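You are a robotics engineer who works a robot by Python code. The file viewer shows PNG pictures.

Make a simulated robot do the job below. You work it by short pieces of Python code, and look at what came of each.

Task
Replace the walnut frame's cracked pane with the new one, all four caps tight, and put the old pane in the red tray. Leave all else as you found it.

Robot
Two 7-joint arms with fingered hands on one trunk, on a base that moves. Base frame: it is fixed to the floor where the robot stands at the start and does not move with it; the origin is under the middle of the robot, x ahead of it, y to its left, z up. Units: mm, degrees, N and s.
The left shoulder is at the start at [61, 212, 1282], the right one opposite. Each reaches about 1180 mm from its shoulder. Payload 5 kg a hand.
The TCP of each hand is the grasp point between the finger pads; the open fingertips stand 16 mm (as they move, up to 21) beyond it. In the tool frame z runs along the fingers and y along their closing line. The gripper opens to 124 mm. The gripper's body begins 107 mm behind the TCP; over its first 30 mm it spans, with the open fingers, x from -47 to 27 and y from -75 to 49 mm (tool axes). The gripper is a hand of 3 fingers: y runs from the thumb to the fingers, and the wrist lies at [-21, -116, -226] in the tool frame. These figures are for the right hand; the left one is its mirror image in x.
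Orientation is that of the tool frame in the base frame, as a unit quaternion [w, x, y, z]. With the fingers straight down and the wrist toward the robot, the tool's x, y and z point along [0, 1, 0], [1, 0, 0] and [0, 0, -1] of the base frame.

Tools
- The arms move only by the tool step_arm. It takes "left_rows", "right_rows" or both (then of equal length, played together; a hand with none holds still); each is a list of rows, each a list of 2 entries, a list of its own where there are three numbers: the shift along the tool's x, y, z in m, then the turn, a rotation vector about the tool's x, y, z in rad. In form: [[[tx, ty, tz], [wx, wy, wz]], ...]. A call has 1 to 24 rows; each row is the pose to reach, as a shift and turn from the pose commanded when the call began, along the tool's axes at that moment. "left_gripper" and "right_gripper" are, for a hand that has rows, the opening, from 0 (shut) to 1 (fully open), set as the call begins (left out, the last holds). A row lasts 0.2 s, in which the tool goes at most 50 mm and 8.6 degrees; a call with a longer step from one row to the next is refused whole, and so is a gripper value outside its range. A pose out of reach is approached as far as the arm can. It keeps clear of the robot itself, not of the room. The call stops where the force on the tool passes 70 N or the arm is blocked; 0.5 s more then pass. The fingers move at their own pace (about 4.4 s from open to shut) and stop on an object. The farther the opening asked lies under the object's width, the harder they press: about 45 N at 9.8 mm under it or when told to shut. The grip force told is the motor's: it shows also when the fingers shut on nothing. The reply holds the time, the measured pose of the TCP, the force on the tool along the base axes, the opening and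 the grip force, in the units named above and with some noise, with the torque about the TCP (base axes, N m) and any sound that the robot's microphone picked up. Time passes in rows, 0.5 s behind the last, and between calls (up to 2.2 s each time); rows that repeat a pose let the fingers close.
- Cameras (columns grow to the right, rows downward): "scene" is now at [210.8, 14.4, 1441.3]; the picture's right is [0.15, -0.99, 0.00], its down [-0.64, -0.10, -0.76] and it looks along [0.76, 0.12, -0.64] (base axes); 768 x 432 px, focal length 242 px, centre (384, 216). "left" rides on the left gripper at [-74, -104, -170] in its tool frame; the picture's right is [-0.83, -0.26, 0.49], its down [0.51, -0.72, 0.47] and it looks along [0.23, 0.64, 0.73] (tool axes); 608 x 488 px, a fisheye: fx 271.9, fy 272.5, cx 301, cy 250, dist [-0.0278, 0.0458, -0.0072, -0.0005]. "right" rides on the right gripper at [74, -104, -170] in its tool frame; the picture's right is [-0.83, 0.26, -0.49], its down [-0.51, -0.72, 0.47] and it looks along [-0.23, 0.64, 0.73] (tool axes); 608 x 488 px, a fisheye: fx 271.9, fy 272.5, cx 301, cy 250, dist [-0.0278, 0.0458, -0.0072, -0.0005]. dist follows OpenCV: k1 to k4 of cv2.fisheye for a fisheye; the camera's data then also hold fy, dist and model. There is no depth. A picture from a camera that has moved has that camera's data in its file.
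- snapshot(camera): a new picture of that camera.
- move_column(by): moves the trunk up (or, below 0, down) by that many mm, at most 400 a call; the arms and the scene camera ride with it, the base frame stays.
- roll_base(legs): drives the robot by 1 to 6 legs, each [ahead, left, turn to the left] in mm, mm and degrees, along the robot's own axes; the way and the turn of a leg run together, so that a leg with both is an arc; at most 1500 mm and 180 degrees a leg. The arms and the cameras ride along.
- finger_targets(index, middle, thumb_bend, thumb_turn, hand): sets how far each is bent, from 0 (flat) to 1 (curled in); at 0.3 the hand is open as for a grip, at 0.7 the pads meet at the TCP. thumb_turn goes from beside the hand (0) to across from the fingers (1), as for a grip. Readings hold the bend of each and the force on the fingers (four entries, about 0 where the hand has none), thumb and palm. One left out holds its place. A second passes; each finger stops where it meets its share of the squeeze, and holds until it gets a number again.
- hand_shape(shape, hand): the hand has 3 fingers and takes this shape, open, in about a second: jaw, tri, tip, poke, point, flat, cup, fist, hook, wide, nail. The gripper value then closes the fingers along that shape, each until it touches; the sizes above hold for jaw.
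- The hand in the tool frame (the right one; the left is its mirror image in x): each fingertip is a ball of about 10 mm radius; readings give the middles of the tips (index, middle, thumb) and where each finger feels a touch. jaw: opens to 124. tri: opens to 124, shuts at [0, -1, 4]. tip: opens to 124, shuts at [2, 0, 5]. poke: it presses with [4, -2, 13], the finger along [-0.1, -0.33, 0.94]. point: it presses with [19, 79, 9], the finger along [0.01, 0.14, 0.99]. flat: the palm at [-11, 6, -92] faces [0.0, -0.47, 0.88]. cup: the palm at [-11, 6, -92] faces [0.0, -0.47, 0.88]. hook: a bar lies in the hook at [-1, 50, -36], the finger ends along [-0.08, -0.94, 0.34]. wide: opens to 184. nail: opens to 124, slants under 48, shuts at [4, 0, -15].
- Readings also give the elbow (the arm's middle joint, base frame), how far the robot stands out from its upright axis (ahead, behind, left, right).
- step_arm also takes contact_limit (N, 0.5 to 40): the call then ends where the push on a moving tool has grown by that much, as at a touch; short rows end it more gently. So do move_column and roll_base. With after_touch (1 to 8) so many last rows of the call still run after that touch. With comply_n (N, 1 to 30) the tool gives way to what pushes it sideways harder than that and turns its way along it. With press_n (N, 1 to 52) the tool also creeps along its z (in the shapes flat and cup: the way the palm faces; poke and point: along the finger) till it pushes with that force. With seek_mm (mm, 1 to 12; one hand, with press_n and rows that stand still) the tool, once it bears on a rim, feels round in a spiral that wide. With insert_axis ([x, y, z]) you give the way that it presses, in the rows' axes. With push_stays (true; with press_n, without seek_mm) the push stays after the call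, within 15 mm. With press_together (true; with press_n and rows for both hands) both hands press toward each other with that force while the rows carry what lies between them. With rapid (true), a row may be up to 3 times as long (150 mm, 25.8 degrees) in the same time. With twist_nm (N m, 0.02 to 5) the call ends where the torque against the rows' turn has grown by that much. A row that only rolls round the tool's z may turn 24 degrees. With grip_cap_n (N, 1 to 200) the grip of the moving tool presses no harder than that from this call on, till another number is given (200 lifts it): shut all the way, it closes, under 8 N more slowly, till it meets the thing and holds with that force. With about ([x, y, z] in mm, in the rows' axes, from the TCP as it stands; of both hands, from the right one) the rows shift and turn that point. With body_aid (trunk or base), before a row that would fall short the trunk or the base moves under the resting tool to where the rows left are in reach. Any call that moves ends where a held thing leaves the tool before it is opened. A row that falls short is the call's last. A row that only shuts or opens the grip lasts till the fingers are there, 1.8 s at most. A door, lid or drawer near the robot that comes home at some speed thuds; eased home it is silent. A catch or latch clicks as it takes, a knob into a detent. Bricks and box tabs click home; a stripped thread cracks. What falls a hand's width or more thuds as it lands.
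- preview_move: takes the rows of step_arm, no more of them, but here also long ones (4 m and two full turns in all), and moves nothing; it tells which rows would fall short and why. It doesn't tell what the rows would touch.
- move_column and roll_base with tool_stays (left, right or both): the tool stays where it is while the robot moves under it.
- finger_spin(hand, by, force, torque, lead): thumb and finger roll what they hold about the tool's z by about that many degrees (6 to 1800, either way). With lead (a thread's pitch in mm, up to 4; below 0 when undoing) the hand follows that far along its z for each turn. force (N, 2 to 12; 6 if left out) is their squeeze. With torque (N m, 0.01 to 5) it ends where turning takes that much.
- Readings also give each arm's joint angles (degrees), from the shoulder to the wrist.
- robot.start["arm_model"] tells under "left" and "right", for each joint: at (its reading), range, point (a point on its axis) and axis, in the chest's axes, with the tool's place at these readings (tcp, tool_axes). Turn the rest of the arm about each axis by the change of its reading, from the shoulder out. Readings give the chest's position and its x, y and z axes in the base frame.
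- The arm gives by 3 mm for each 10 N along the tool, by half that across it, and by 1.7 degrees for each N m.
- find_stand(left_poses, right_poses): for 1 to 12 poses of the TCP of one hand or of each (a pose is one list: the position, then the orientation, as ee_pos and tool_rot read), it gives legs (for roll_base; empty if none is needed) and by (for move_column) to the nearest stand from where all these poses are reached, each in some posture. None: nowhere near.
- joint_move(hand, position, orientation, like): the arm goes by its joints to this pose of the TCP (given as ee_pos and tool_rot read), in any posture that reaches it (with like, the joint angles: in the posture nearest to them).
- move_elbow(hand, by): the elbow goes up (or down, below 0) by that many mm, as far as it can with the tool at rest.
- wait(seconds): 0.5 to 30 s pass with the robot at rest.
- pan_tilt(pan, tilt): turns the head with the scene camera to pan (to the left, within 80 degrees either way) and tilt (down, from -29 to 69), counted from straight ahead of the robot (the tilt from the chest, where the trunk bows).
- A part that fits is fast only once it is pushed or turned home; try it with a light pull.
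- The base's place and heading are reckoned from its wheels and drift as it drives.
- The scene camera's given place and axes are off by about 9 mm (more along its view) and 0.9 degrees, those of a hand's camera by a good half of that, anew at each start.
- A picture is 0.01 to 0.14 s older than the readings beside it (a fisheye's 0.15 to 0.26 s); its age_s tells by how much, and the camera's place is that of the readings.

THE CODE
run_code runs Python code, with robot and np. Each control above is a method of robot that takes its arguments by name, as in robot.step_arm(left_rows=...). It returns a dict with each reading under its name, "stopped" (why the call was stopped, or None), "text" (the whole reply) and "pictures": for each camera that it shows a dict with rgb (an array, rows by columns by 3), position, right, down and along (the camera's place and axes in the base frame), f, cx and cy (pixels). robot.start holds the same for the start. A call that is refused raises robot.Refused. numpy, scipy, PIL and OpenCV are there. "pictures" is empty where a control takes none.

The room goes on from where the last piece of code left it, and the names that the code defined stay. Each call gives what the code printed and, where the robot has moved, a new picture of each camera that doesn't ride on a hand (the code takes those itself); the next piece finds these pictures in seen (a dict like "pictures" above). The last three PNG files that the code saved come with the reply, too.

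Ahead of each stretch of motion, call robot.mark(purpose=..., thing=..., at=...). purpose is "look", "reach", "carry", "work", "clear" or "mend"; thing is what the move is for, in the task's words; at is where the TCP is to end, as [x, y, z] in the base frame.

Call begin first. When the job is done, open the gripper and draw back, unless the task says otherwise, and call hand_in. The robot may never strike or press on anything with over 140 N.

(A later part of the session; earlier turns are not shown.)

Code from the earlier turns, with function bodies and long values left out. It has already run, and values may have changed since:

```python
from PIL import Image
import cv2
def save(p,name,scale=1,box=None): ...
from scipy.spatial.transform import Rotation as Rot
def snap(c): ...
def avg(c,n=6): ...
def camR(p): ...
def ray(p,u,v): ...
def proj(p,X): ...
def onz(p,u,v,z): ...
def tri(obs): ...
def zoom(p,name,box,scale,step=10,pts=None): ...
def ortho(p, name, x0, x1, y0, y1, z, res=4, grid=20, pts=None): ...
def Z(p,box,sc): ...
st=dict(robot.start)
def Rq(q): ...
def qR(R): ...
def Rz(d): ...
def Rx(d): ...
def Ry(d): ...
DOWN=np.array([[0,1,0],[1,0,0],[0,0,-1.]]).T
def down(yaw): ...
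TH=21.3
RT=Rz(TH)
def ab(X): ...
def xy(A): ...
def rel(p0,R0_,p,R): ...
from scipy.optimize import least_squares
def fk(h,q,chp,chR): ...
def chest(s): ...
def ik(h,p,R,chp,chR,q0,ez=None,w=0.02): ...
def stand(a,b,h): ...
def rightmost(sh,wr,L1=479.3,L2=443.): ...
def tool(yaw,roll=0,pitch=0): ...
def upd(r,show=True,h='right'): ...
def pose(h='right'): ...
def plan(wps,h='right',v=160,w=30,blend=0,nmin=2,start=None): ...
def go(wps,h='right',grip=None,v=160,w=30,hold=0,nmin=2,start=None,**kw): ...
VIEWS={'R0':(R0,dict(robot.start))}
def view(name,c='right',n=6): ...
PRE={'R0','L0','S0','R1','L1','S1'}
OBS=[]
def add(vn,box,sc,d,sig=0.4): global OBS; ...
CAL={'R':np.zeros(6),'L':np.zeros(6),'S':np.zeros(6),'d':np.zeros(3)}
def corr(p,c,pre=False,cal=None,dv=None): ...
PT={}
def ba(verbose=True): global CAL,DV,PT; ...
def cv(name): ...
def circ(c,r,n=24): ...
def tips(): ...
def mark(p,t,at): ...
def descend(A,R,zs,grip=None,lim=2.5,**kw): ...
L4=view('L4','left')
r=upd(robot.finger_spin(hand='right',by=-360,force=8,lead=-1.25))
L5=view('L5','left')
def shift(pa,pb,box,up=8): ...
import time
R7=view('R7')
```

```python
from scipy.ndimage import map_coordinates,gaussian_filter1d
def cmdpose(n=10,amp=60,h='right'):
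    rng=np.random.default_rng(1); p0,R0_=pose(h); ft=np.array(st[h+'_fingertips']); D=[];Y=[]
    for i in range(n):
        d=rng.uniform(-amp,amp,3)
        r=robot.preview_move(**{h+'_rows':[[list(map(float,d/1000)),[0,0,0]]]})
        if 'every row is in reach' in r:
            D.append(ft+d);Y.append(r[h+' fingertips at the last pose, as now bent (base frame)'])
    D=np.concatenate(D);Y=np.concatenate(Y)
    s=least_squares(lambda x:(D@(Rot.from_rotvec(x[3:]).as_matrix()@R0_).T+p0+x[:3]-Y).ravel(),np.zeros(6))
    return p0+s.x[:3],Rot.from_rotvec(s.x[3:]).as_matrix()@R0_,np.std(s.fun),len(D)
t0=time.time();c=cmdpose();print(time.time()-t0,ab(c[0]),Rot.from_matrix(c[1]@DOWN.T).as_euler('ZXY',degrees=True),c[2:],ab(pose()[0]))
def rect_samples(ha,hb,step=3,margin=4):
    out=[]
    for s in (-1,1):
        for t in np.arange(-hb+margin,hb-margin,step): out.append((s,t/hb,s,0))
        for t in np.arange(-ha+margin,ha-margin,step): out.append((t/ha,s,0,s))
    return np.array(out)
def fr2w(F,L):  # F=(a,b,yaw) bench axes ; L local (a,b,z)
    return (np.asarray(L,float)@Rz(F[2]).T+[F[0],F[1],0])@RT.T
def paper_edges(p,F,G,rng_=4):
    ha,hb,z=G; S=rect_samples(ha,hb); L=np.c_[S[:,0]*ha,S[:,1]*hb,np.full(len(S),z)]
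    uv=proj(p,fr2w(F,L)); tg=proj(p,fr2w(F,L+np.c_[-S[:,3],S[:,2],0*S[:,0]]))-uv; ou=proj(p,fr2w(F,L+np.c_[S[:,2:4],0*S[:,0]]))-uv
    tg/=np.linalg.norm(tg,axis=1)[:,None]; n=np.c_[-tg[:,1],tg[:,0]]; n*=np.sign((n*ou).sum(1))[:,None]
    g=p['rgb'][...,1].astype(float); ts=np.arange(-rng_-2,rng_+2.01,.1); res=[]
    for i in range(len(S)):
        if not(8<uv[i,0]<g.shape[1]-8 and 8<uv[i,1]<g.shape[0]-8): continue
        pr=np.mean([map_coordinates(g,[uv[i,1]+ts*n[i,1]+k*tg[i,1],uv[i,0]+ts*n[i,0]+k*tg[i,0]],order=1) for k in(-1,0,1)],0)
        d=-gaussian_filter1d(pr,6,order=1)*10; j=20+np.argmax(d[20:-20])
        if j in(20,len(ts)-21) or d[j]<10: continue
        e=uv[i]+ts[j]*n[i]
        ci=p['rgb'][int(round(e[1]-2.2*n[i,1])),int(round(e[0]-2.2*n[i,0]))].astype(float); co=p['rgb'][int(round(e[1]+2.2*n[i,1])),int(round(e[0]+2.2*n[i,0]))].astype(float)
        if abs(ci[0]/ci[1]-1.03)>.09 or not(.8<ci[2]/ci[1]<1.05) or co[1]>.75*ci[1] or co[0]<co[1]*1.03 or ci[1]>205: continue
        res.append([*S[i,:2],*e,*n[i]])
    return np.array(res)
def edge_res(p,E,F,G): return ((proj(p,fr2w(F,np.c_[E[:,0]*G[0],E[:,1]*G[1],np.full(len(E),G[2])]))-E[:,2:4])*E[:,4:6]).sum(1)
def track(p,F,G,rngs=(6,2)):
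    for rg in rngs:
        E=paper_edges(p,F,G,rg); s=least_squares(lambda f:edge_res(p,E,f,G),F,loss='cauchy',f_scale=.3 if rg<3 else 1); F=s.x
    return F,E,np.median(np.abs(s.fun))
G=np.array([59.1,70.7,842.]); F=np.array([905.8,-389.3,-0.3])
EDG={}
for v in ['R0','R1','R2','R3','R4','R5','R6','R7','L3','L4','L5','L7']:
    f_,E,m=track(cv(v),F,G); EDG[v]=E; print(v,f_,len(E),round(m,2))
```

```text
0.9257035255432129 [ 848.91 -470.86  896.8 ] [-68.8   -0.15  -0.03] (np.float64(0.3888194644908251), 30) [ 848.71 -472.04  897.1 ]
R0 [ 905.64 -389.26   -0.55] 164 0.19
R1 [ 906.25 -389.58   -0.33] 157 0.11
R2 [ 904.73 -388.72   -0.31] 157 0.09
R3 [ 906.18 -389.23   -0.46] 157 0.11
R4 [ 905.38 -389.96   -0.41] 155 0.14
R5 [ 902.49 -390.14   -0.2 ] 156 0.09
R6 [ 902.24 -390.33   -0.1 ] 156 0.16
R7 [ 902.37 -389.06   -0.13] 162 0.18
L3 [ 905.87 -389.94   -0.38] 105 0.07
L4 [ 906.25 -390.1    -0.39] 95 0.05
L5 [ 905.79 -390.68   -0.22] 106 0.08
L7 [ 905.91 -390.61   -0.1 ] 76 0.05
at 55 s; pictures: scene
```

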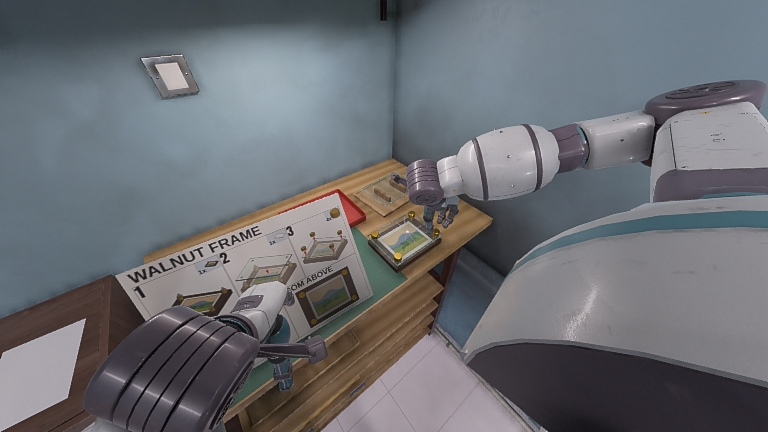

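```python
def fitcal(groups,G0,extra=None,sv=(.7,.12)):
    vs=[v for g in groups for v,_ in g[0]]
    def f(x):
        cal=dict(CAL); cal['R']=x[:6]; cal['d']=x[6:9]; Gx=x[9:12]; Fx=x[12:15]; dv=x[15:].reshape(-1,6); r=[]; i=0
        for g,dF in groups:
            for v,_ in g:
                q=corr(VIEWS[v][0],'R',v in PRE,cal,dv[i]); r.append(edge_res(q,EDG[v],Fx+dF,Gx)/.5)
                o=[a for a in OBS if a[0]==v and a[1] in STATIC]
                if o: r.append(((proj(q,np.array([PT[a[1]] for a in o])+RT@[*(Fx[:2]-[905.8,-389.3]),Gx[2]-842])-[a[2:4] for a in o])/1.).ravel())
                i+=1
        r+=[x[:6]/[3,3,3,.3,.3,.3],x[6:9]/[10,10,1],(dv/np.repeat(sv,3)).ravel(),[(Gx[2]-842)/1.5],(Gx[:2]-G0[:2])/.2]
        if extra: r.append(extra(cal))
        return np.concatenate(r)
    s=least_squares(f,np.r_[CAL['R'],CAL['d'],G0,F,np.zeros(6*len(vs))],loss='soft_l1',f_scale=1.5)
    sd=np.sqrt(np.diag(np.linalg.inv(s.jac.T@s.jac)))
    print('cal',s.x[:6],sd[:6],'d',s.x[6:9],'G',s.x[9:12],'F',s.x[12:15],sd[9:15])
    for v,d in zip(vs,s.x[15:].reshape(-1,6)): print(v,d)
    return s.x
STATIC=['newNL','newNR','newFL','newFR','cardTR','cardBR','matN','tableFR']
add('R7',(0,0),2,dict(newNL=(132,434),newNR=(347,227),newFR=(190,152),tableFR=(187,93)),0.8)
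dF=np.array([-.2,-.6,.22])
x=fitcal([([(v,0) for v in['R0','R1','R2','R3','R4']],0),([(v,0) for v in['R5','R6','R7']],dF)],G)
cal=dict(CAL);cal['R']=x[:6]
zoom(corr(R7,'R',False,cal),'a.png',(250,230,370,370),9,pts=tips())
zoom(R7,'b.png',(0,65,200,270),6)
```

```text
cal [-2.3   1.36 -6.24 -0.15  0.35 -0.65] [0.93 0.96 1.22 0.08 0.09 0.09] d [-5.2  -7.86 -0.36] G [ 59.08  70.99 841.79] F [ 904.35 -387.71   -0.3 ] [0.08 0.1  1.43 0.69 0.69 0.09]
R0 [-0.02  0.52  0.05  0.11  0.05  0.01]
R1 [-0.15 -0.19  0.37 -0.09 -0.03  0.  ]
R2 [ 0.48 -0.04  0.09 -0.05  0.06  0.01]
R3 [ 0.03  0.71 -0.37 -0.08 -0.01 -0.08]
R4 [-0.37  0.13  0.04 -0.03 -0.01 -0.01]
R5 [-0.14 -0.61  0.17  0.07  0.   -0.04]
R6 [-0.23 -0.73 -0.53  0.03 -0.01  0.03]
R7 [ 0.32  0.24 -0.07  0.03 -0.01  0.01]
at 55 s; pictures: a.png, b.png
```

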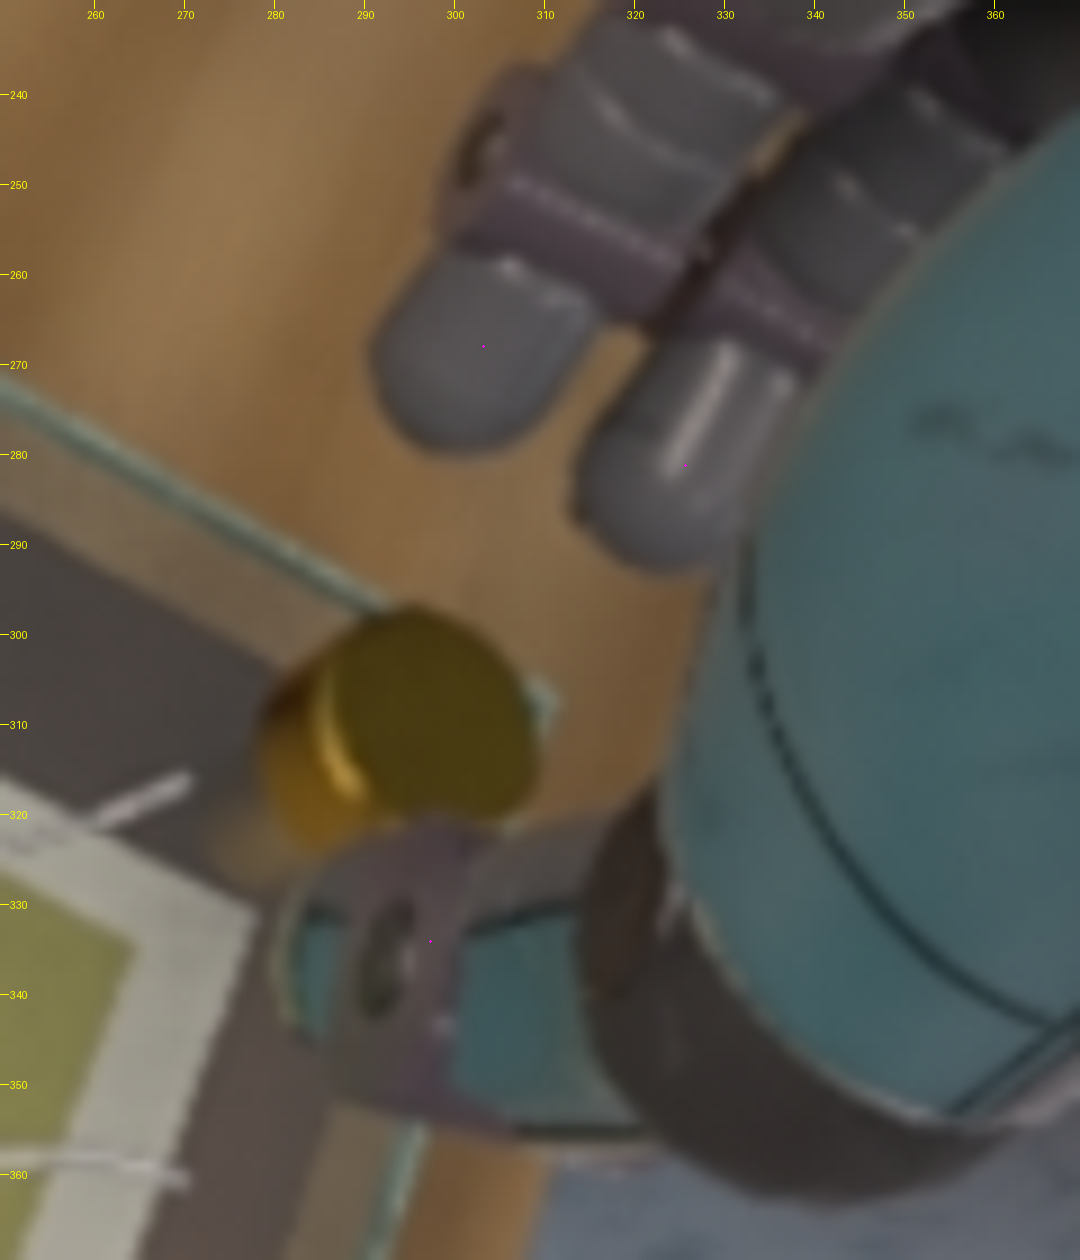

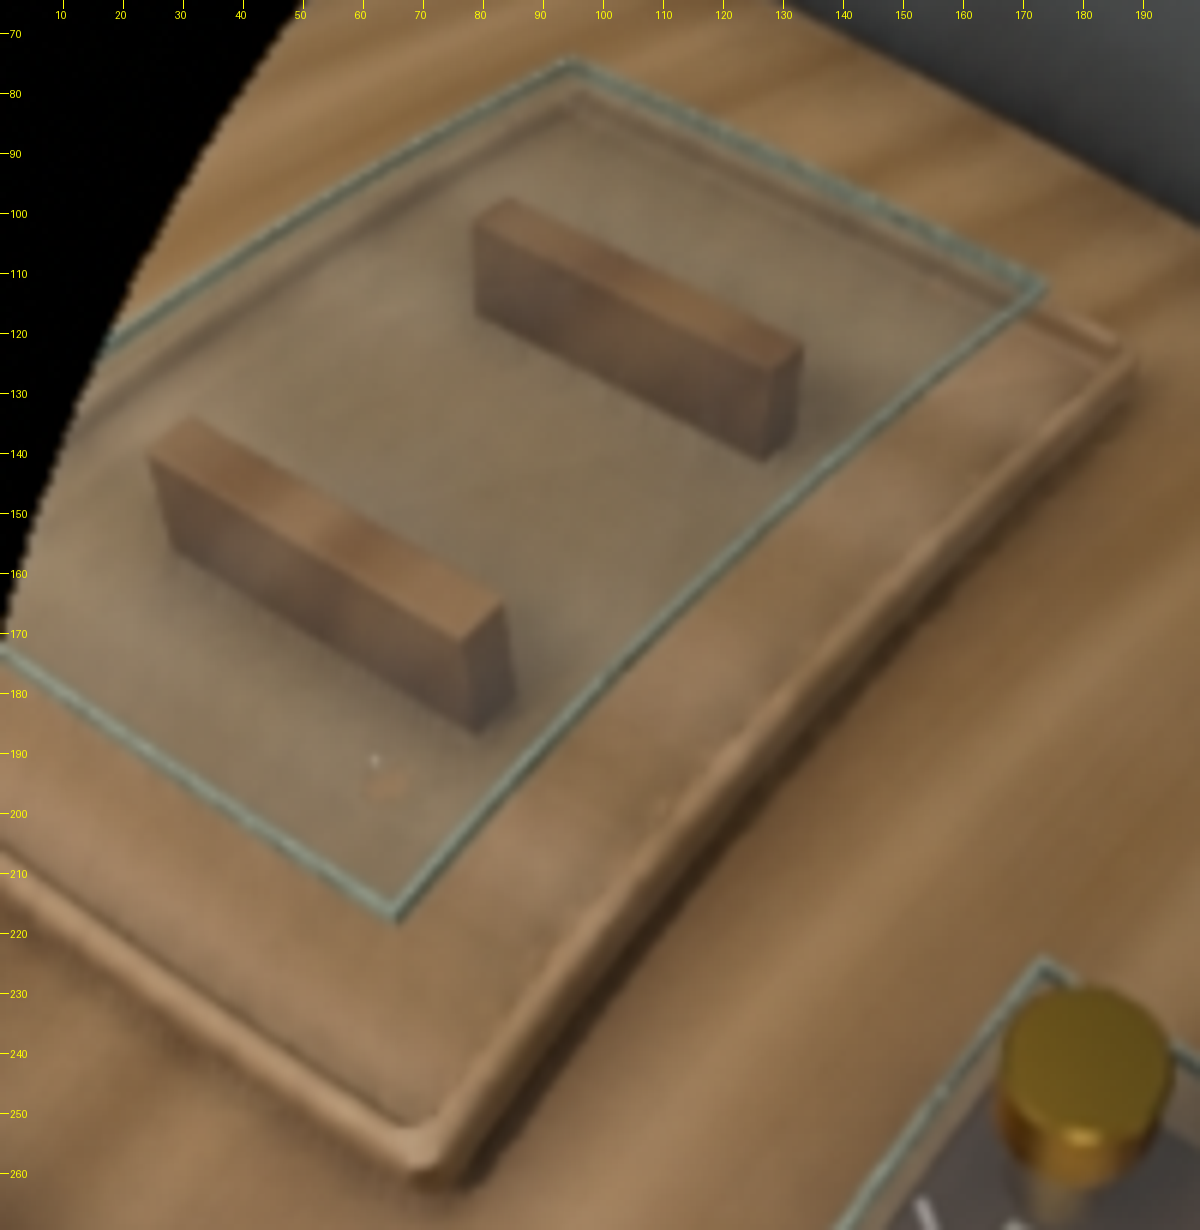

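```python
CAL['R']=x[:6].copy();CAL['d']=x[6:9].copy();G=x[9:12].copy();F=x[12:15]+dF
FL_off=F-track(cv('L7'),F,G)[0]   # left camera's offset
LOC={'NL':(-57,82),'NR':(-57,-82),'FL':(57,82),'FR':(57,-82)}
def capxy(k,z): return fr2w(F,[*LOC[k],z])
def sync():
    global CMD
    c=cmdpose(20,40); CMD=(c[0],c[1]); return c[2:]
sync()
def play(poses,grip=None,show=True,**kw):
    global CMD
    a={} if grip is None else {'right_gripper':float(grip)}
    r=upd(robot.step_arm(right_rows=[rel(*CMD,p,R) for p,R in poses],**a,**kw),show)
    CMD=(np.array(poses[-1][0],float),poses[-1][1])
    if r.get('stopped') or 'press_n' in kw or 'comply_n' in kw or np.linalg.norm(CMD[0]-pose()[0])>3: sync()
    return r
def path(wps,v=160,w=30,nmin=2):
    rows=plan(wps,'right',v,w,nmin=nmin,start=CMD)
    return [(CMD[0]+CMD[1]@np.array(t)*1000,CMD[1]@Rot.from_rotvec(w_).as_matrix()) for t,w_ in rows]
def prev(poses): return robot.preview_move(right_rows=[rel(*CMD,p,R) for p,R in poses])['text'].split('\nright fingertips')[0]
def ease(n,a=.25):
    u=np.arange(1,n+1)/n
    return np.where(u<a,u*u/(2*a*(1-a)),np.where(u>1-a,1-(1-u)**2/(2*a*(1-a)),(u-a/2)/(1-a)))
GC=np.array([0,1.,0])
def at(c,ph): R=down(TH+ph); return (np.array(c)-R@GC,R)
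def turn(c,ph0,ph1,dz=0,n=None,bump=0):
    n=n or int(min(22,max(4,np.ceil(abs(ph1-ph0)/5.5))))
    return [at(np.array(c)+[0,0,dz*s+bump*min(1,5*s,5*(1-s))],ph0+(ph1-ph0)*s) for s in ease(n)]
def look(name,n=4):
    view('R'+name,n=n);view('L'+name,'left',n=n)
    fr,E,m=track(cv('R'+name),F,G); fl,E2,m2=track(cv('L'+name),F-FL_off,G)
    print(name,'frame R',fr,len(E),round(m,2),' L',fl+FL_off,len(E2),round(m2,2))
    return fr,fl+FL_off
def show(name,k,zt=877.5):
    c=capxy(k,zt); u,v=proj(cv('L'+name),c).astype(int)
    zoom(cv('R'+name),'a.png',(255,250,355,350),8,pts=tips()+circ(c,12))
    zoom(cv('L'+name),'b.png',(u-35,max(0,v-35),u+35,max(0,v-35)+70),11)
    A=Image.open('a.png');B=Image.open('b.png');C=Image.new('RGB',(A.width+B.width,A.height));C.paste(A,(0,0));C.paste(B,(A.width,0))
    import os; os.remove('a.png');os.remove('b.png'); C.save('v'+name+'.png')
c=capxy('NR',881.8); print(ab(c))
mark('reach','near right cap of the walnut frame',c)
play(path([at(c,-90)],v=25),grip=33/124)
look('8')
play([CMD]*3,grip=0,grip_cap_n=12)
look('9'); show('9','NR')
for e in (10,30,50): print(e,prev(turn(c,-90,e)))
```

```text
[ 847.04 -470.23  881.8 ]
stopped: None | t 56.4 | ab [ 847.2 -470.3  883.3] ypr [-68.7   0.1  -0. ] F [0.2, -0.1, -0.6] T [-0.02, -0.04, 0.01] w 33.7 g 0.1 ff [0.1, 0.1, 0.0, 0.1, 0.1, 0.1]
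   tips [[12.0, 25.7, 5.1], [-12.2, 26.4, 5.6], [-0.3, -26.5, 3.1]] q [75.1, 93.2, -78.3, 126.8, -130.0, 95.6, -40.6] elbow [ 519. -618. 1281.]
   extra {"right joints allow a turn about the tool's z of": [240.0, -210.0]}
8 frame R [ 902.71 -387.76   -0.08] 160 0.23  L [ 903.97 -388.23   -0.19] 99 0.07
stopped: None | t 58.1 | ab [ 847.3 -470.1  883. ] ypr [-68.7   0.1  -0. ] F [-1.6, -1.0, 0.0] T [-0.02, 0.0, -0.01] w 18.0 g 8.2 ff [3.1, 5.3, 0.0, 0.0, 7.5, 0.0]
   tips [[12.5, 16.3, 4.1], [-11.4, 16.7, 5.3], [0.0, -19.9, 3.5]] q [75.1, 93.2, -78.3, 126.8, -130.0, 95.6, -40.6] elbow [ 518. -619. 1282.]
   extra {'left_mean force': [-0.1, -0.08, 0.17], 'right_mean force': [-0.16, -0.38, 0.22], 'right_touch': [[7.4, 11.7, 3.8], [-7.0, 11.3, 4.7], [0.2, -10.6, 4.1]], "right joints allow a turn about the tool's z of": [240.0, -210.0]}
9 frame R [ 903.14 -388.14   -0.11] 159 0.1  L [ 903.98 -388.31   -0.26] 99 0.08
10 every row is in reach
30 every row is in reach
50 every row is in reach
at 58 s; pictures: scene, v9.png
```

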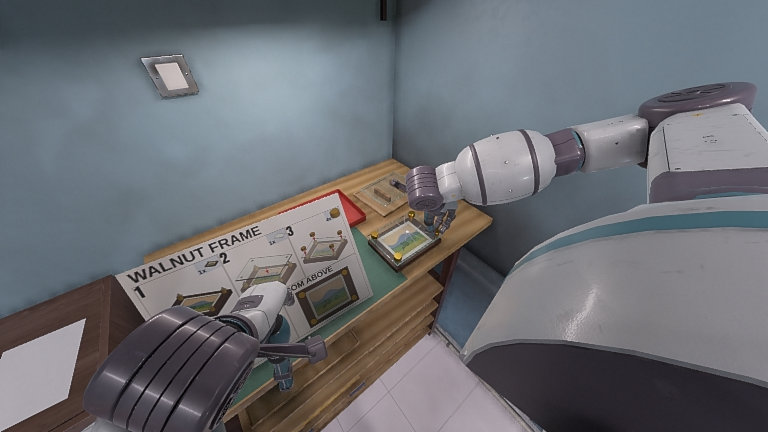

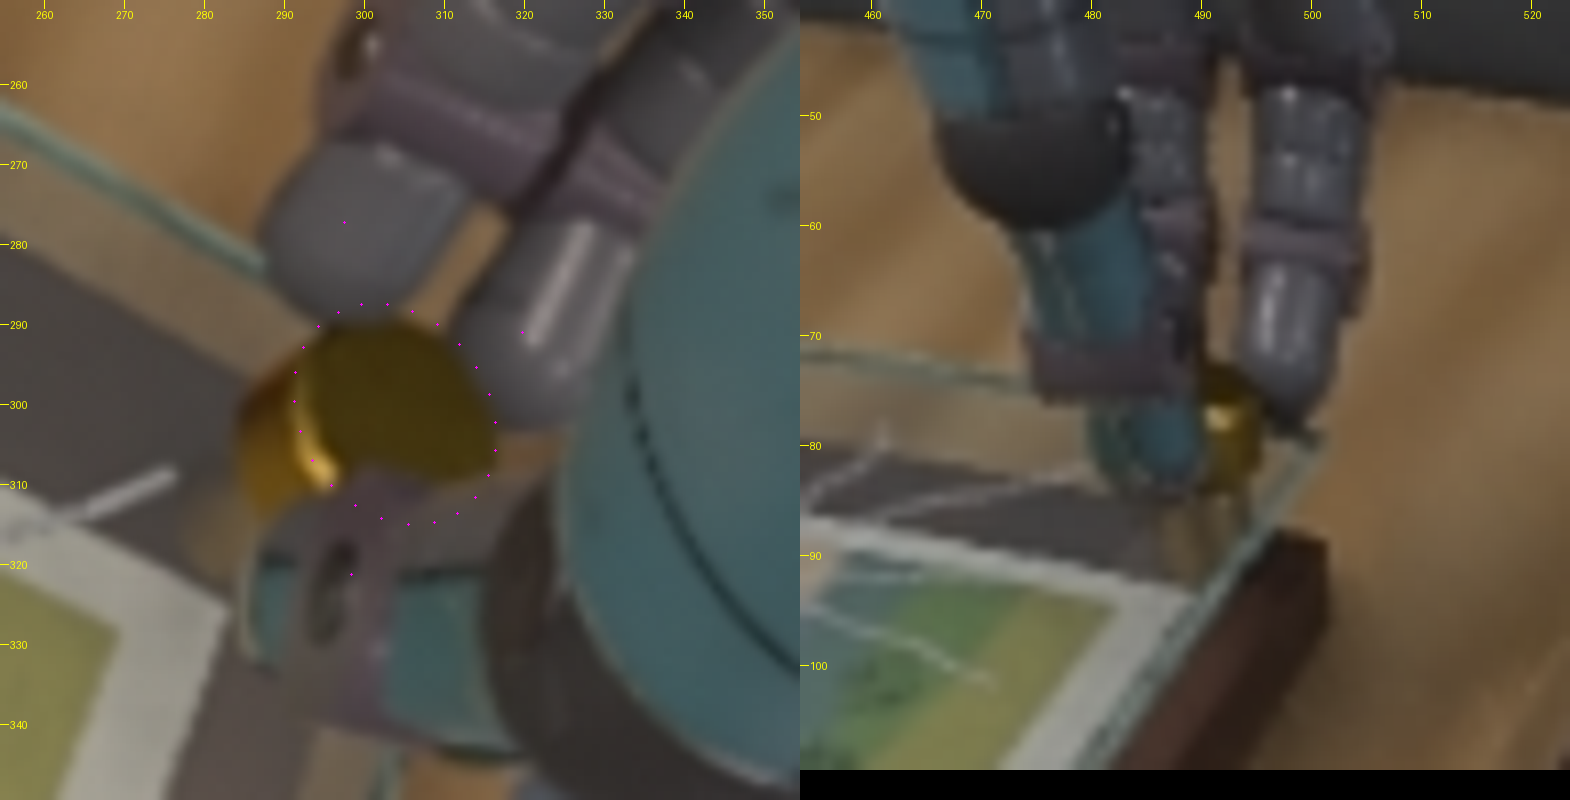

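```python
mark('work','near right cap of the walnut frame',c)
ps=turn(c,-90,10,dz=0.5)
play(ps+[ps[-1]]*2)
look('10'); show('10','NR')
```

```text
stopped: None | t 62.4 | ab [ 845.2 -469.4  882.8] ypr [31.1 -0.   0.3] F [0.3, -0.4, 1.1] T [0.0, 0.04, -0.02] w 16.8 g 12.3 ff [4.5, 7.6, 0.0, 0.0, 10.1, 0.0]
   tips [[12.1, 17.5, 3.7], [-11.4, 16.7, 5.3], [-0.5, -19.4, 2.7]] q [51.7, 112.8, -72.0, 122.6, -138.0, 12.4, -125.0] elbow [ 436. -608. 1423.]
   extra {'left_mean force': [0.02, -0.04, 0.32], 'right_mean force': [-0.06, -1.04, -0.15], 'right_touch': [[7.8, 10.9, 3.8], [-7.7, 11.5, 4.8], [0.3, -10.3, 4.0]], "right joints allow a turn about the tool's z of": [340.0, -110.0]}
10 frame R [ 904.13 -388.13   -0.18] 86 0.06  L [ 904.26 -388.5    -0.04] 75 0.04
at 62 s; pictures: scene, v10.png
```

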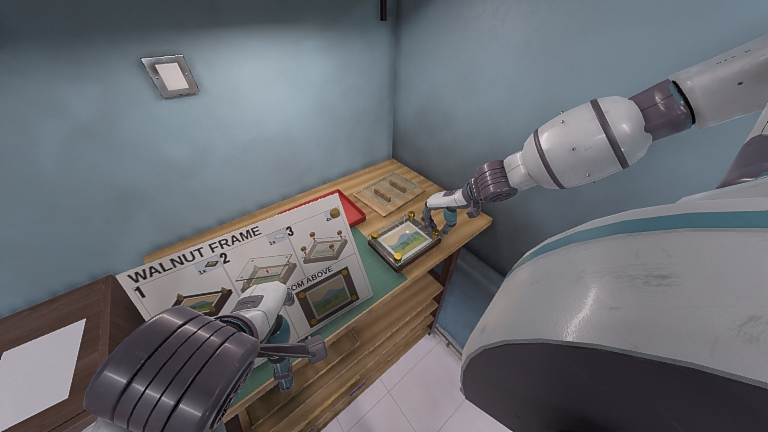

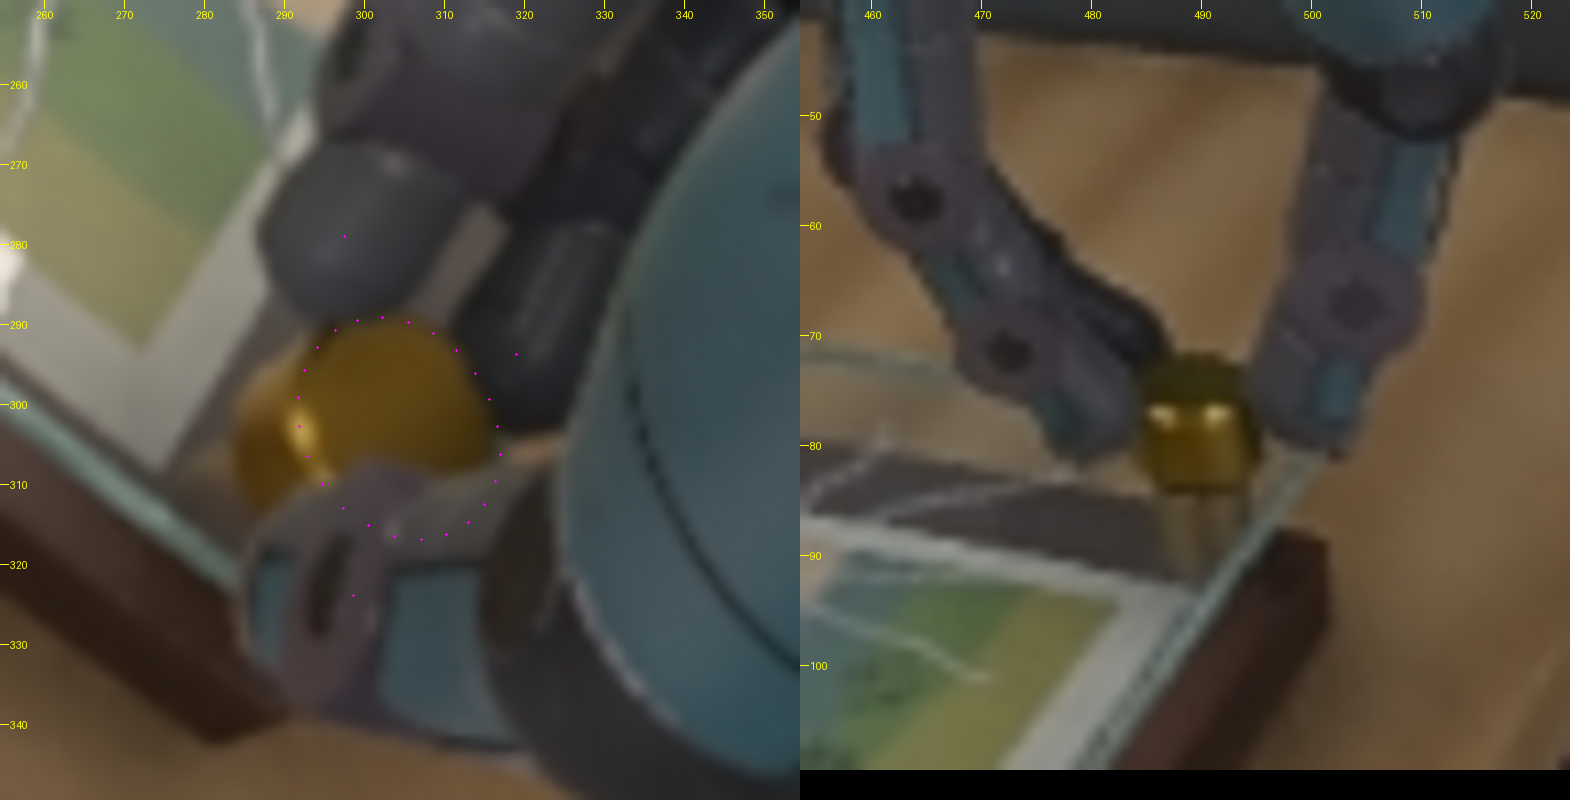

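```python
def pull(lim=2.,dzs=(.8,1.6,2.4,3.2,4.)):
    p,R=CMD
    return play([(p+[0,0,d],R) for d in dzs],contact_limit=lim)
r=pull(); print(ab(CMD[0]))
look('11'); show('11','NR')
print(shift(VIEWS['L10'][0],VIEWS['L11'][0],(485,72,495,86)),shift(VIEWS['R10'][0],VIEWS['R11'][0],(284,295,296,310)))
```

```text
stopped: stopped in row 3 (right hand): the force on the tool changed by as much as was asked; the commanded pose now lies on the row's line, as far along as the tool got | t 63.5 | ab [ 845.3 -469.5  882.9] ypr [31.1 -0.   0.3] F [-0.1, -0.3, 0.0] T [-0.02, 0.02, -0.03] w 16.8 g 11.9 ff [4.8, 7.5, 0.0, 0.0, 10.1, 0.0]
   tips [[12.1, 17.5, 3.7], [-11.4, 16.7, 5.3], [-0.5, -19.4, 2.7]] q [51.6, 112.8, -72.0, 122.6, -137.9, 12.4, -125.0] elbow [ 436. -608. 1423.]
   extra {'right_touch': [[8.7, 10.5, 3.9], [-7.6, 11.2, 5.1], [0.0, -10.9, 5.5]], "right joints allow a turn about the tool's z of": [340.0, -110.0], 'stopped in row 3 (right hand)': "the force on the tool changed by as much as was asked; the commanded pose now lies on the row's line, as far along as the tool got"}
[ 846.1  -470.3   883.04]
11 frame R [ 903.97 -388.18   -0.15] 83 0.06  L [ 904.12 -388.17   -0.2 ] 87 0.05
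(array([0.  , 0.12]), 0.973) (array([-0.12,  0.12]), 0.992)
at 64 s; pictures: scene, v11.png
```

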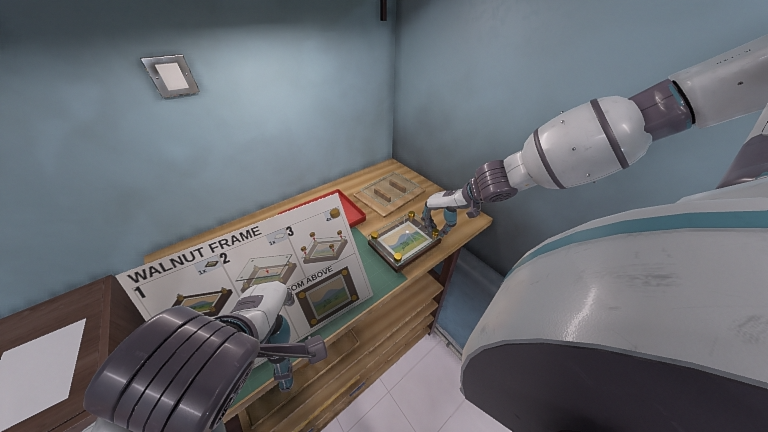

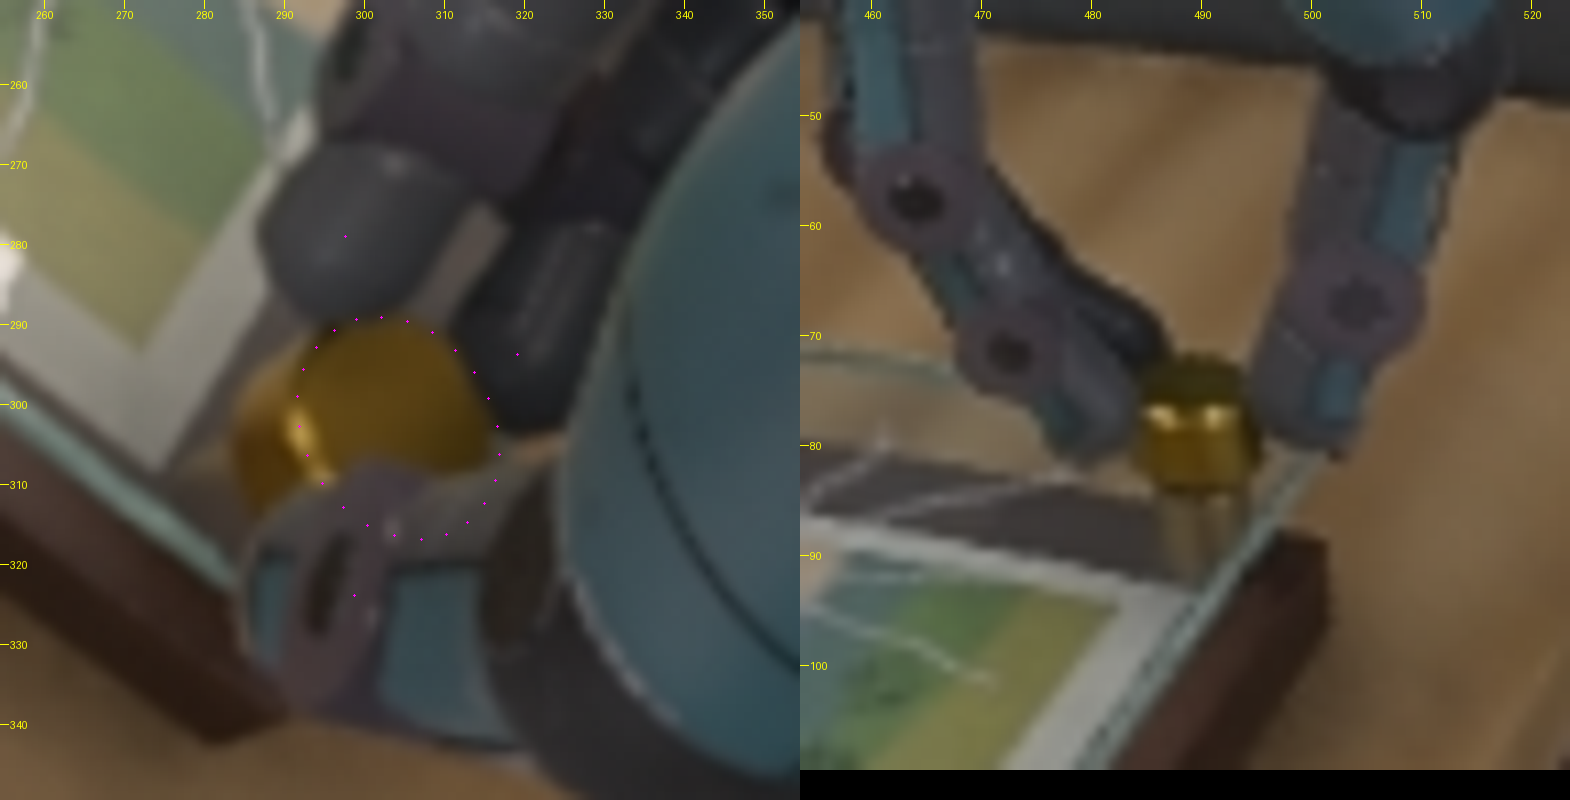

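```python
NV=[20]
def brief(tag,r):
    R=Rq(st['right_tool_rot']); e=Rot.from_matrix(R@DOWN.T).as_euler('ZXY',degrees=True)
    ex={k:v for k,v in r.items() if k not in robot.start and not k.startswith(('left','right_touch','right joints','stopped','right_mean'))}
    print(' ',tag,(r.get('stopped') or '-')[:90],'|',ab(st['right_ee_pos']).round(1),'ph',round(e[0]-TH,1),e[1:].round(1),'F',r.get('right_mean force',st['right_contact_force']),'Tz',st['right_torque'][2],'w',st['right_gripper_width'],'ff',[st['right_finger forces'][i] for i in(0,1,4)],'tz',[t and t[2] for t in r.get('right_touch',[])],'el',ab(st['right_elbow']).round(),ex or '')
def lookq():
    global F
    NV[0]+=1; n=str(NV[0]); fr,fl=look(n,3); F=fl.copy(); return n
def undo_cycle(k,z,ph0,ph1,phnow):
    c=capxy(k,z)
    r=play([CMD]+turn(c,phnow,ph0,n=int(np.ceil(abs(phnow-ph0)/6.2)),bump=1.5),grip=30/124,show=False); brief('back',r)
    if r['stopped']: return 'stop'
    r=play([CMD]*2+turn(c,ph0,ph1,dz=(ph1-ph0)/360*1.5),grip=0,show=False); brief('turn',r)
    if r['stopped']: return 'stop'
    r=pull_q(); brief('pull',r)
    lookq()
    return 'on' if r['stopped'] else 'free'
def pull_q(lim=2.):
    p,R=CMD; return play([(p+[0,0,d],R) for d in (1,2,3,4,5)],contact_limit=lim,show=False)
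print(undo_cycle('NR',882,-100,20,10)); a_=str(NV[0]); show(a_,'NR'); print(st['right_joint angles'])
```

```text
back - | [ 847.2 -468.4  882.6] ph -100.0 [-0.2  0.3] F [0.5, -0.3, -0.2] Tz 0.05 w 30.2 ff [0.1, 0.0, 0.1] tz [] el [ 531. -615. 1273.] 
  turn - | [ 844.7 -470.3  883. ] ph 20.0 [0.5 0.3] F [-0.8, 2.4, -0.1] Tz 0.0 w 16.1 ff [4.5, 6.9, 10.3] tz [3.7, 5.1, 4.3] el [ 486. -585. 1461.] 
  pull stopped in row 3 (right hand): the force on the tool changed by as much as was asked; the  | [ 846.4 -471.4  882.6] ph 19.9 [0.3 0.4] F [1.1, -0.6, -0.1] Tz 0.01 w 15.8 ff [2.9, 6.4, 7.1] tz [5.0, 5.1, 4.4] el [ 487. -588. 1465.] 
21 frame R [ 904.87 -389.13    0.45] 79 0.09  L [ 905.05 -388.45    0.58] 78 0.05
on
[33.2, 115.8, -60.1, 119.5, -132.0, -0.5, -134.2]
at 76 s; pictures: scene, v21.png
```

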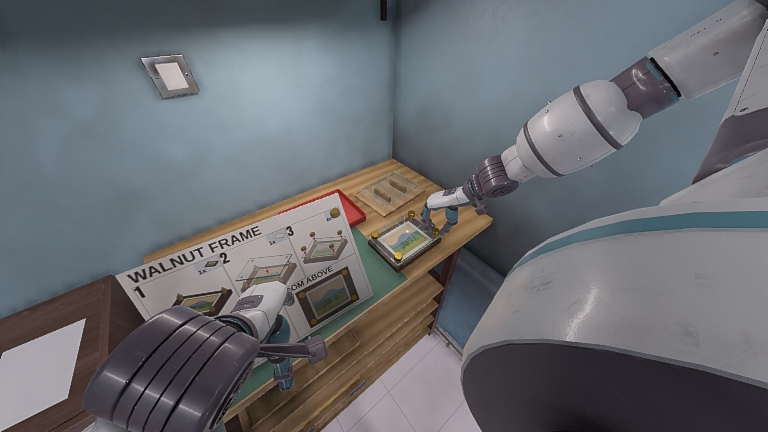

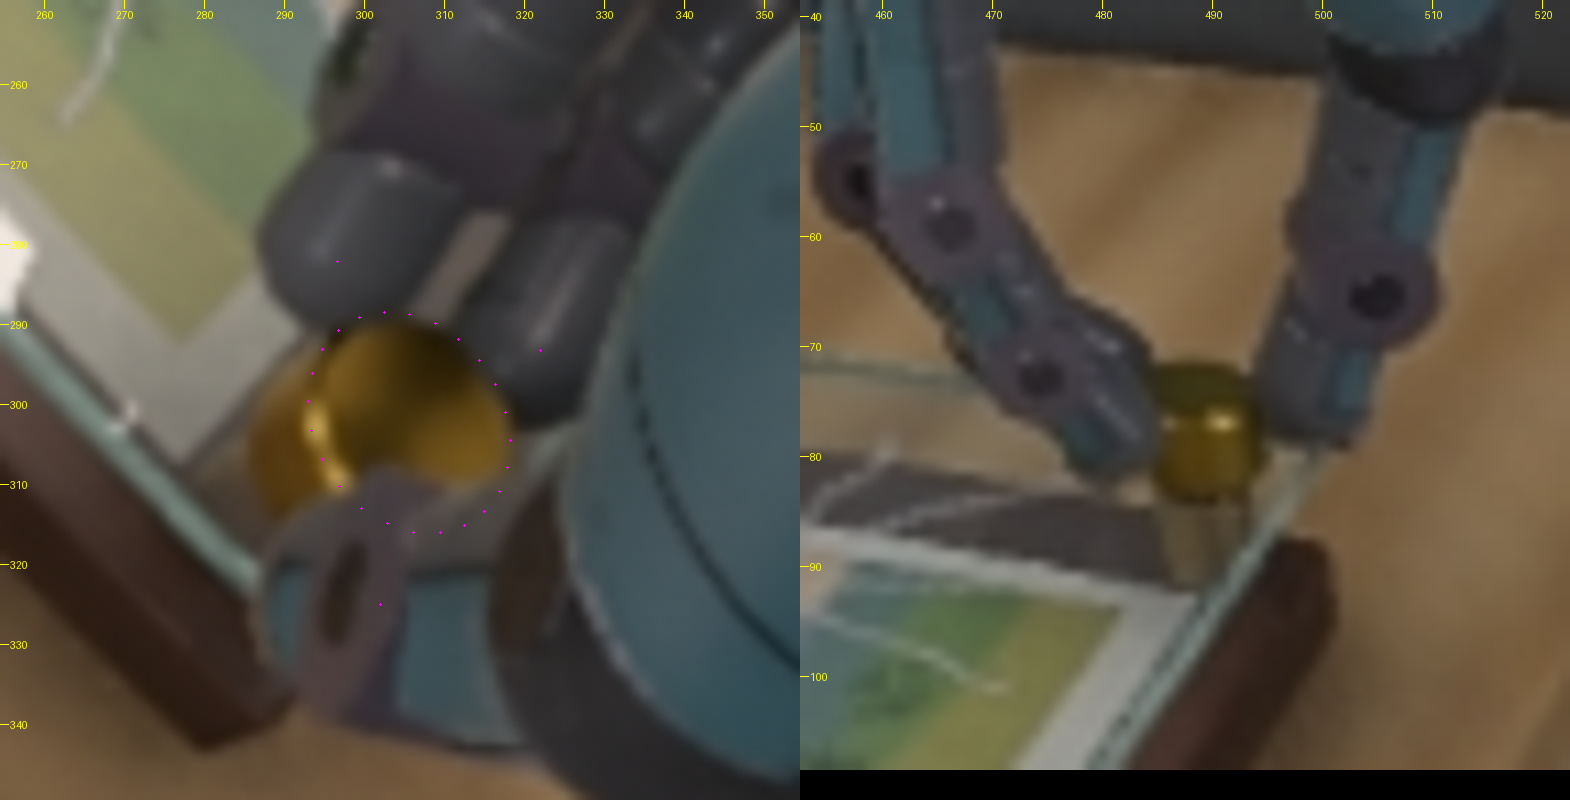

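```python
def cap_edges(p,c,r=12,hgt=14,rng_=3):
    # silhouette of an upright cylinder with top centre c, by yellowness
    th=np.linspace(0,2*np.pi,72,endpoint=False)
    L=np.concatenate([np.c_[np.cos(th),np.sin(th),np.full(72,z)] for z in(0,-1)])
    uv=proj(p,c+L*[r,r,hgt]); hull=cv2.convexHull(uv.astype(np.float32),returnPoints=False).ravel()
    im=p['rgb'].astype(float); g=(im[...,0]+im[...,1])/2-im[...,2]*1.25
    ts=np.arange(-rng_-2,rng_+2.01,.1); out=[]
    for i in hull:
        b=i//72*72; tg=uv[b+(i+1)%72]-uv[b+(i-1)%72]; n=np.array([-tg[1],tg[0]]); n/=np.linalg.norm(n); n*=np.sign(n@(uv[i]-uv.mean(0)))
        pr=np.stack([map_coordinates(im[...,ch],[uv[i,1]+ts*n[1],uv[i,0]+ts*n[0]],order=1) for ch in range(3)])
        d=np.linalg.norm(gaussian_filter1d(pr,5,order=1,axis=1),axis=0)*10; j=20+np.argmax(d[20:-20])
        if j in(20,len(ts)-21) or d[j]<8: continue
        ci=pr[:,j-18];co=pr[:,j+18]
        if ci[2]>.42*ci[0] or co[2]/co[0]<ci[2]/ci[0]+.15: continue
        out.append([*L[i],*(uv[i]+ts[j]*n),*n])
    return np.array(out)
def cap_res(p,E,c,r,h): return ((proj(p,c+E[:,:3]*[r,r,h])-E[:,3:5])*E[:,5:7]).sum(1)
def capz(v,k,z0=878):
    p=cv(v); f_,_,_=track(p,F-(FL_off if v[0]=='L' else 0),G); c=fr2w(f_,[*LOC[k],z0])
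    d=c-p['position']; s_=np.cross(d,[0,0,1]); s_/=np.linalg.norm(s_)
    for it in range(2):
        E=cap_edges(p,c)
        s=least_squares(lambda x:np.r_[cap_res(p,E,c+[0,0,x[0]]+x[1]*s_,x[2],x[3]),(x[2]-12)*.3,(x[3]-14)*.3],[0,0,12,14],loss='soft_l1',f_scale=.3)
        c=c+[0,0,s.x[0]]
    return np.r_[c[2],s.x[1:],c[2]-s.x[3]/2,len(E)].round(2)
for v in ['R1','R2','R3','R4','R6','R7','R9','R10','R11','R21','L3','L4','L10','L11','L21']: print(v,capz(v,'NR'),capz(v,'FR') if v in('R2','R6','R7','R9','L3','L4','L10','L21') else '')
```

```text
R1 [877.48   0.52  11.7   -0.21 877.59  39.  ] 
R2 [877.23   0.25  11.82  13.83 870.32  40.  ] [876.03  -0.51  12.21  13.03 869.52  69.  ]
R3 [877.16   0.07  11.41  15.22 869.55  55.  ] 
R4 [876.48   0.15  11.96  13.51 869.73  58.  ] 
R6 [875.51  -0.12  12.2   12.58 869.22  67.  ] [875.5    0.09  12.21  12.87 869.07  74.  ]
R7 [876.67  -0.25  11.77  13.95 869.69  64.  ] [875.91   0.26  12.33  12.49 869.66  67.  ]
R9 [876.19  -0.01  11.78  13.8  869.29  51.  ] [875.86   0.16  12.3   12.69 869.52  65.  ]
R10 [879.04  -0.66  10.67  16.56 870.75  40.  ] 
R11 [879.23  -0.83  10.49  17.2  870.63  39.  ] 
R21 [878.65  -0.2   11.16  15.71 870.79  34.  ] 
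L3 [876.75  -0.    11.81  14.82 869.34  69.  ] [876.76  -0.53  11.43  14.95 869.29  63.  ]
L4 [876.88  -0.17  11.66  15.61 869.08  65.  ] [876.8   -0.65  11.28  14.99 869.31  64.  ]
L10 [877.93  -0.1   10.66  16.87 869.5   54.  ] [876.9   -0.03  11.2   15.54 869.13  64.  ]
L11 [877.99  -0.21  10.67  16.82 869.58  59.  ] 
L21 [879.     1.65   8.8   19.1  869.45  53.  ] [876.57  -0.01  11.58  14.56 869.3   62.  ]
at 76 s; pictures: none, as the robot has not moved
```

```python
def undo_cycle(k,z,ph0,ph1,phnow,dopull=True):
    c=capxy(k,z)
    if phnow is not None:
        r=play([CMD]+turn(c,phnow,ph0,n=int(np.ceil(abs(phnow-ph0)/6.2)),bump=1.5),grip=30/124,show=False); brief('back',r)
        if r['stopped']: return 'stop'
        n=lookq()
        try: print('   capz',capz('R'+n,k))
        except Exception as e: print(e)
    r=play([CMD]*2+turn(c,ph0,ph1,dz=(ph1-ph0)/360*1.2),grip=0,show=False); brief('turn',r)
    if r['stopped']: return 'stop'
    if not dopull:
        lookq(); return 'on'
    r=pull_q(); brief('pull',r)
    lookq()
    return 'on' if r['stopped'] else 'free'
print(undo_cycle('NR',882,-105,10,20)); a_=str(NV[0]); show(str(NV[0]-1),'NR');show(a_,'NR'); print(st['right_joint angles'])
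```

```text
back - | [ 850.  -469.9  881. ] ph -105.0 [-0.5 -0.5] F [0.0, -0.3, -1.2] Tz -0.03 w 30.7 ff [0.0, 0.0, 0.1] tz [] el [ 540. -614. 1265.] 
22 frame R [ 904.93 -388.64    0.24] 123 0.09  L [ 905.03 -388.52    0.61] 76 0.05
   capz [878.26  -0.69  11.32  15.51 870.5   64.  ]
  turn - | [ 848.7 -471.2  883.5] ph 9.8 [-0.5  0.4] F [-0.8, -0.6, 0.5] Tz -0.03 w 15.2 ff [6.2, 7.7, 10.8] tz [5.6, 5.7, 3.1] el [ 436. -608. 1414.] 
  pull stopped in row 2 (right hand): the force on the tool changed by as much as was asked; the  | [ 848.7 -471.3  883.5] ph 9.7 [-0.4  0.5] F [-0.3, 0.4, -0.1] Tz 0.0 w 15.2 ff [6.4, 7.7, 10.6] tz [5.1, 4.3, 2.5] el [ 436. -608. 1414.] 
23 frame R [ 904.52 -390.2     0.58] 87 0.06  L [ 905.18 -388.99    0.74] 77 0.05
on
[53.9, 112.3, -73.0, 122.6, -134.6, 13.9, -129.0]
at 88 s; pictures: scene, v22.png, v23.png
```

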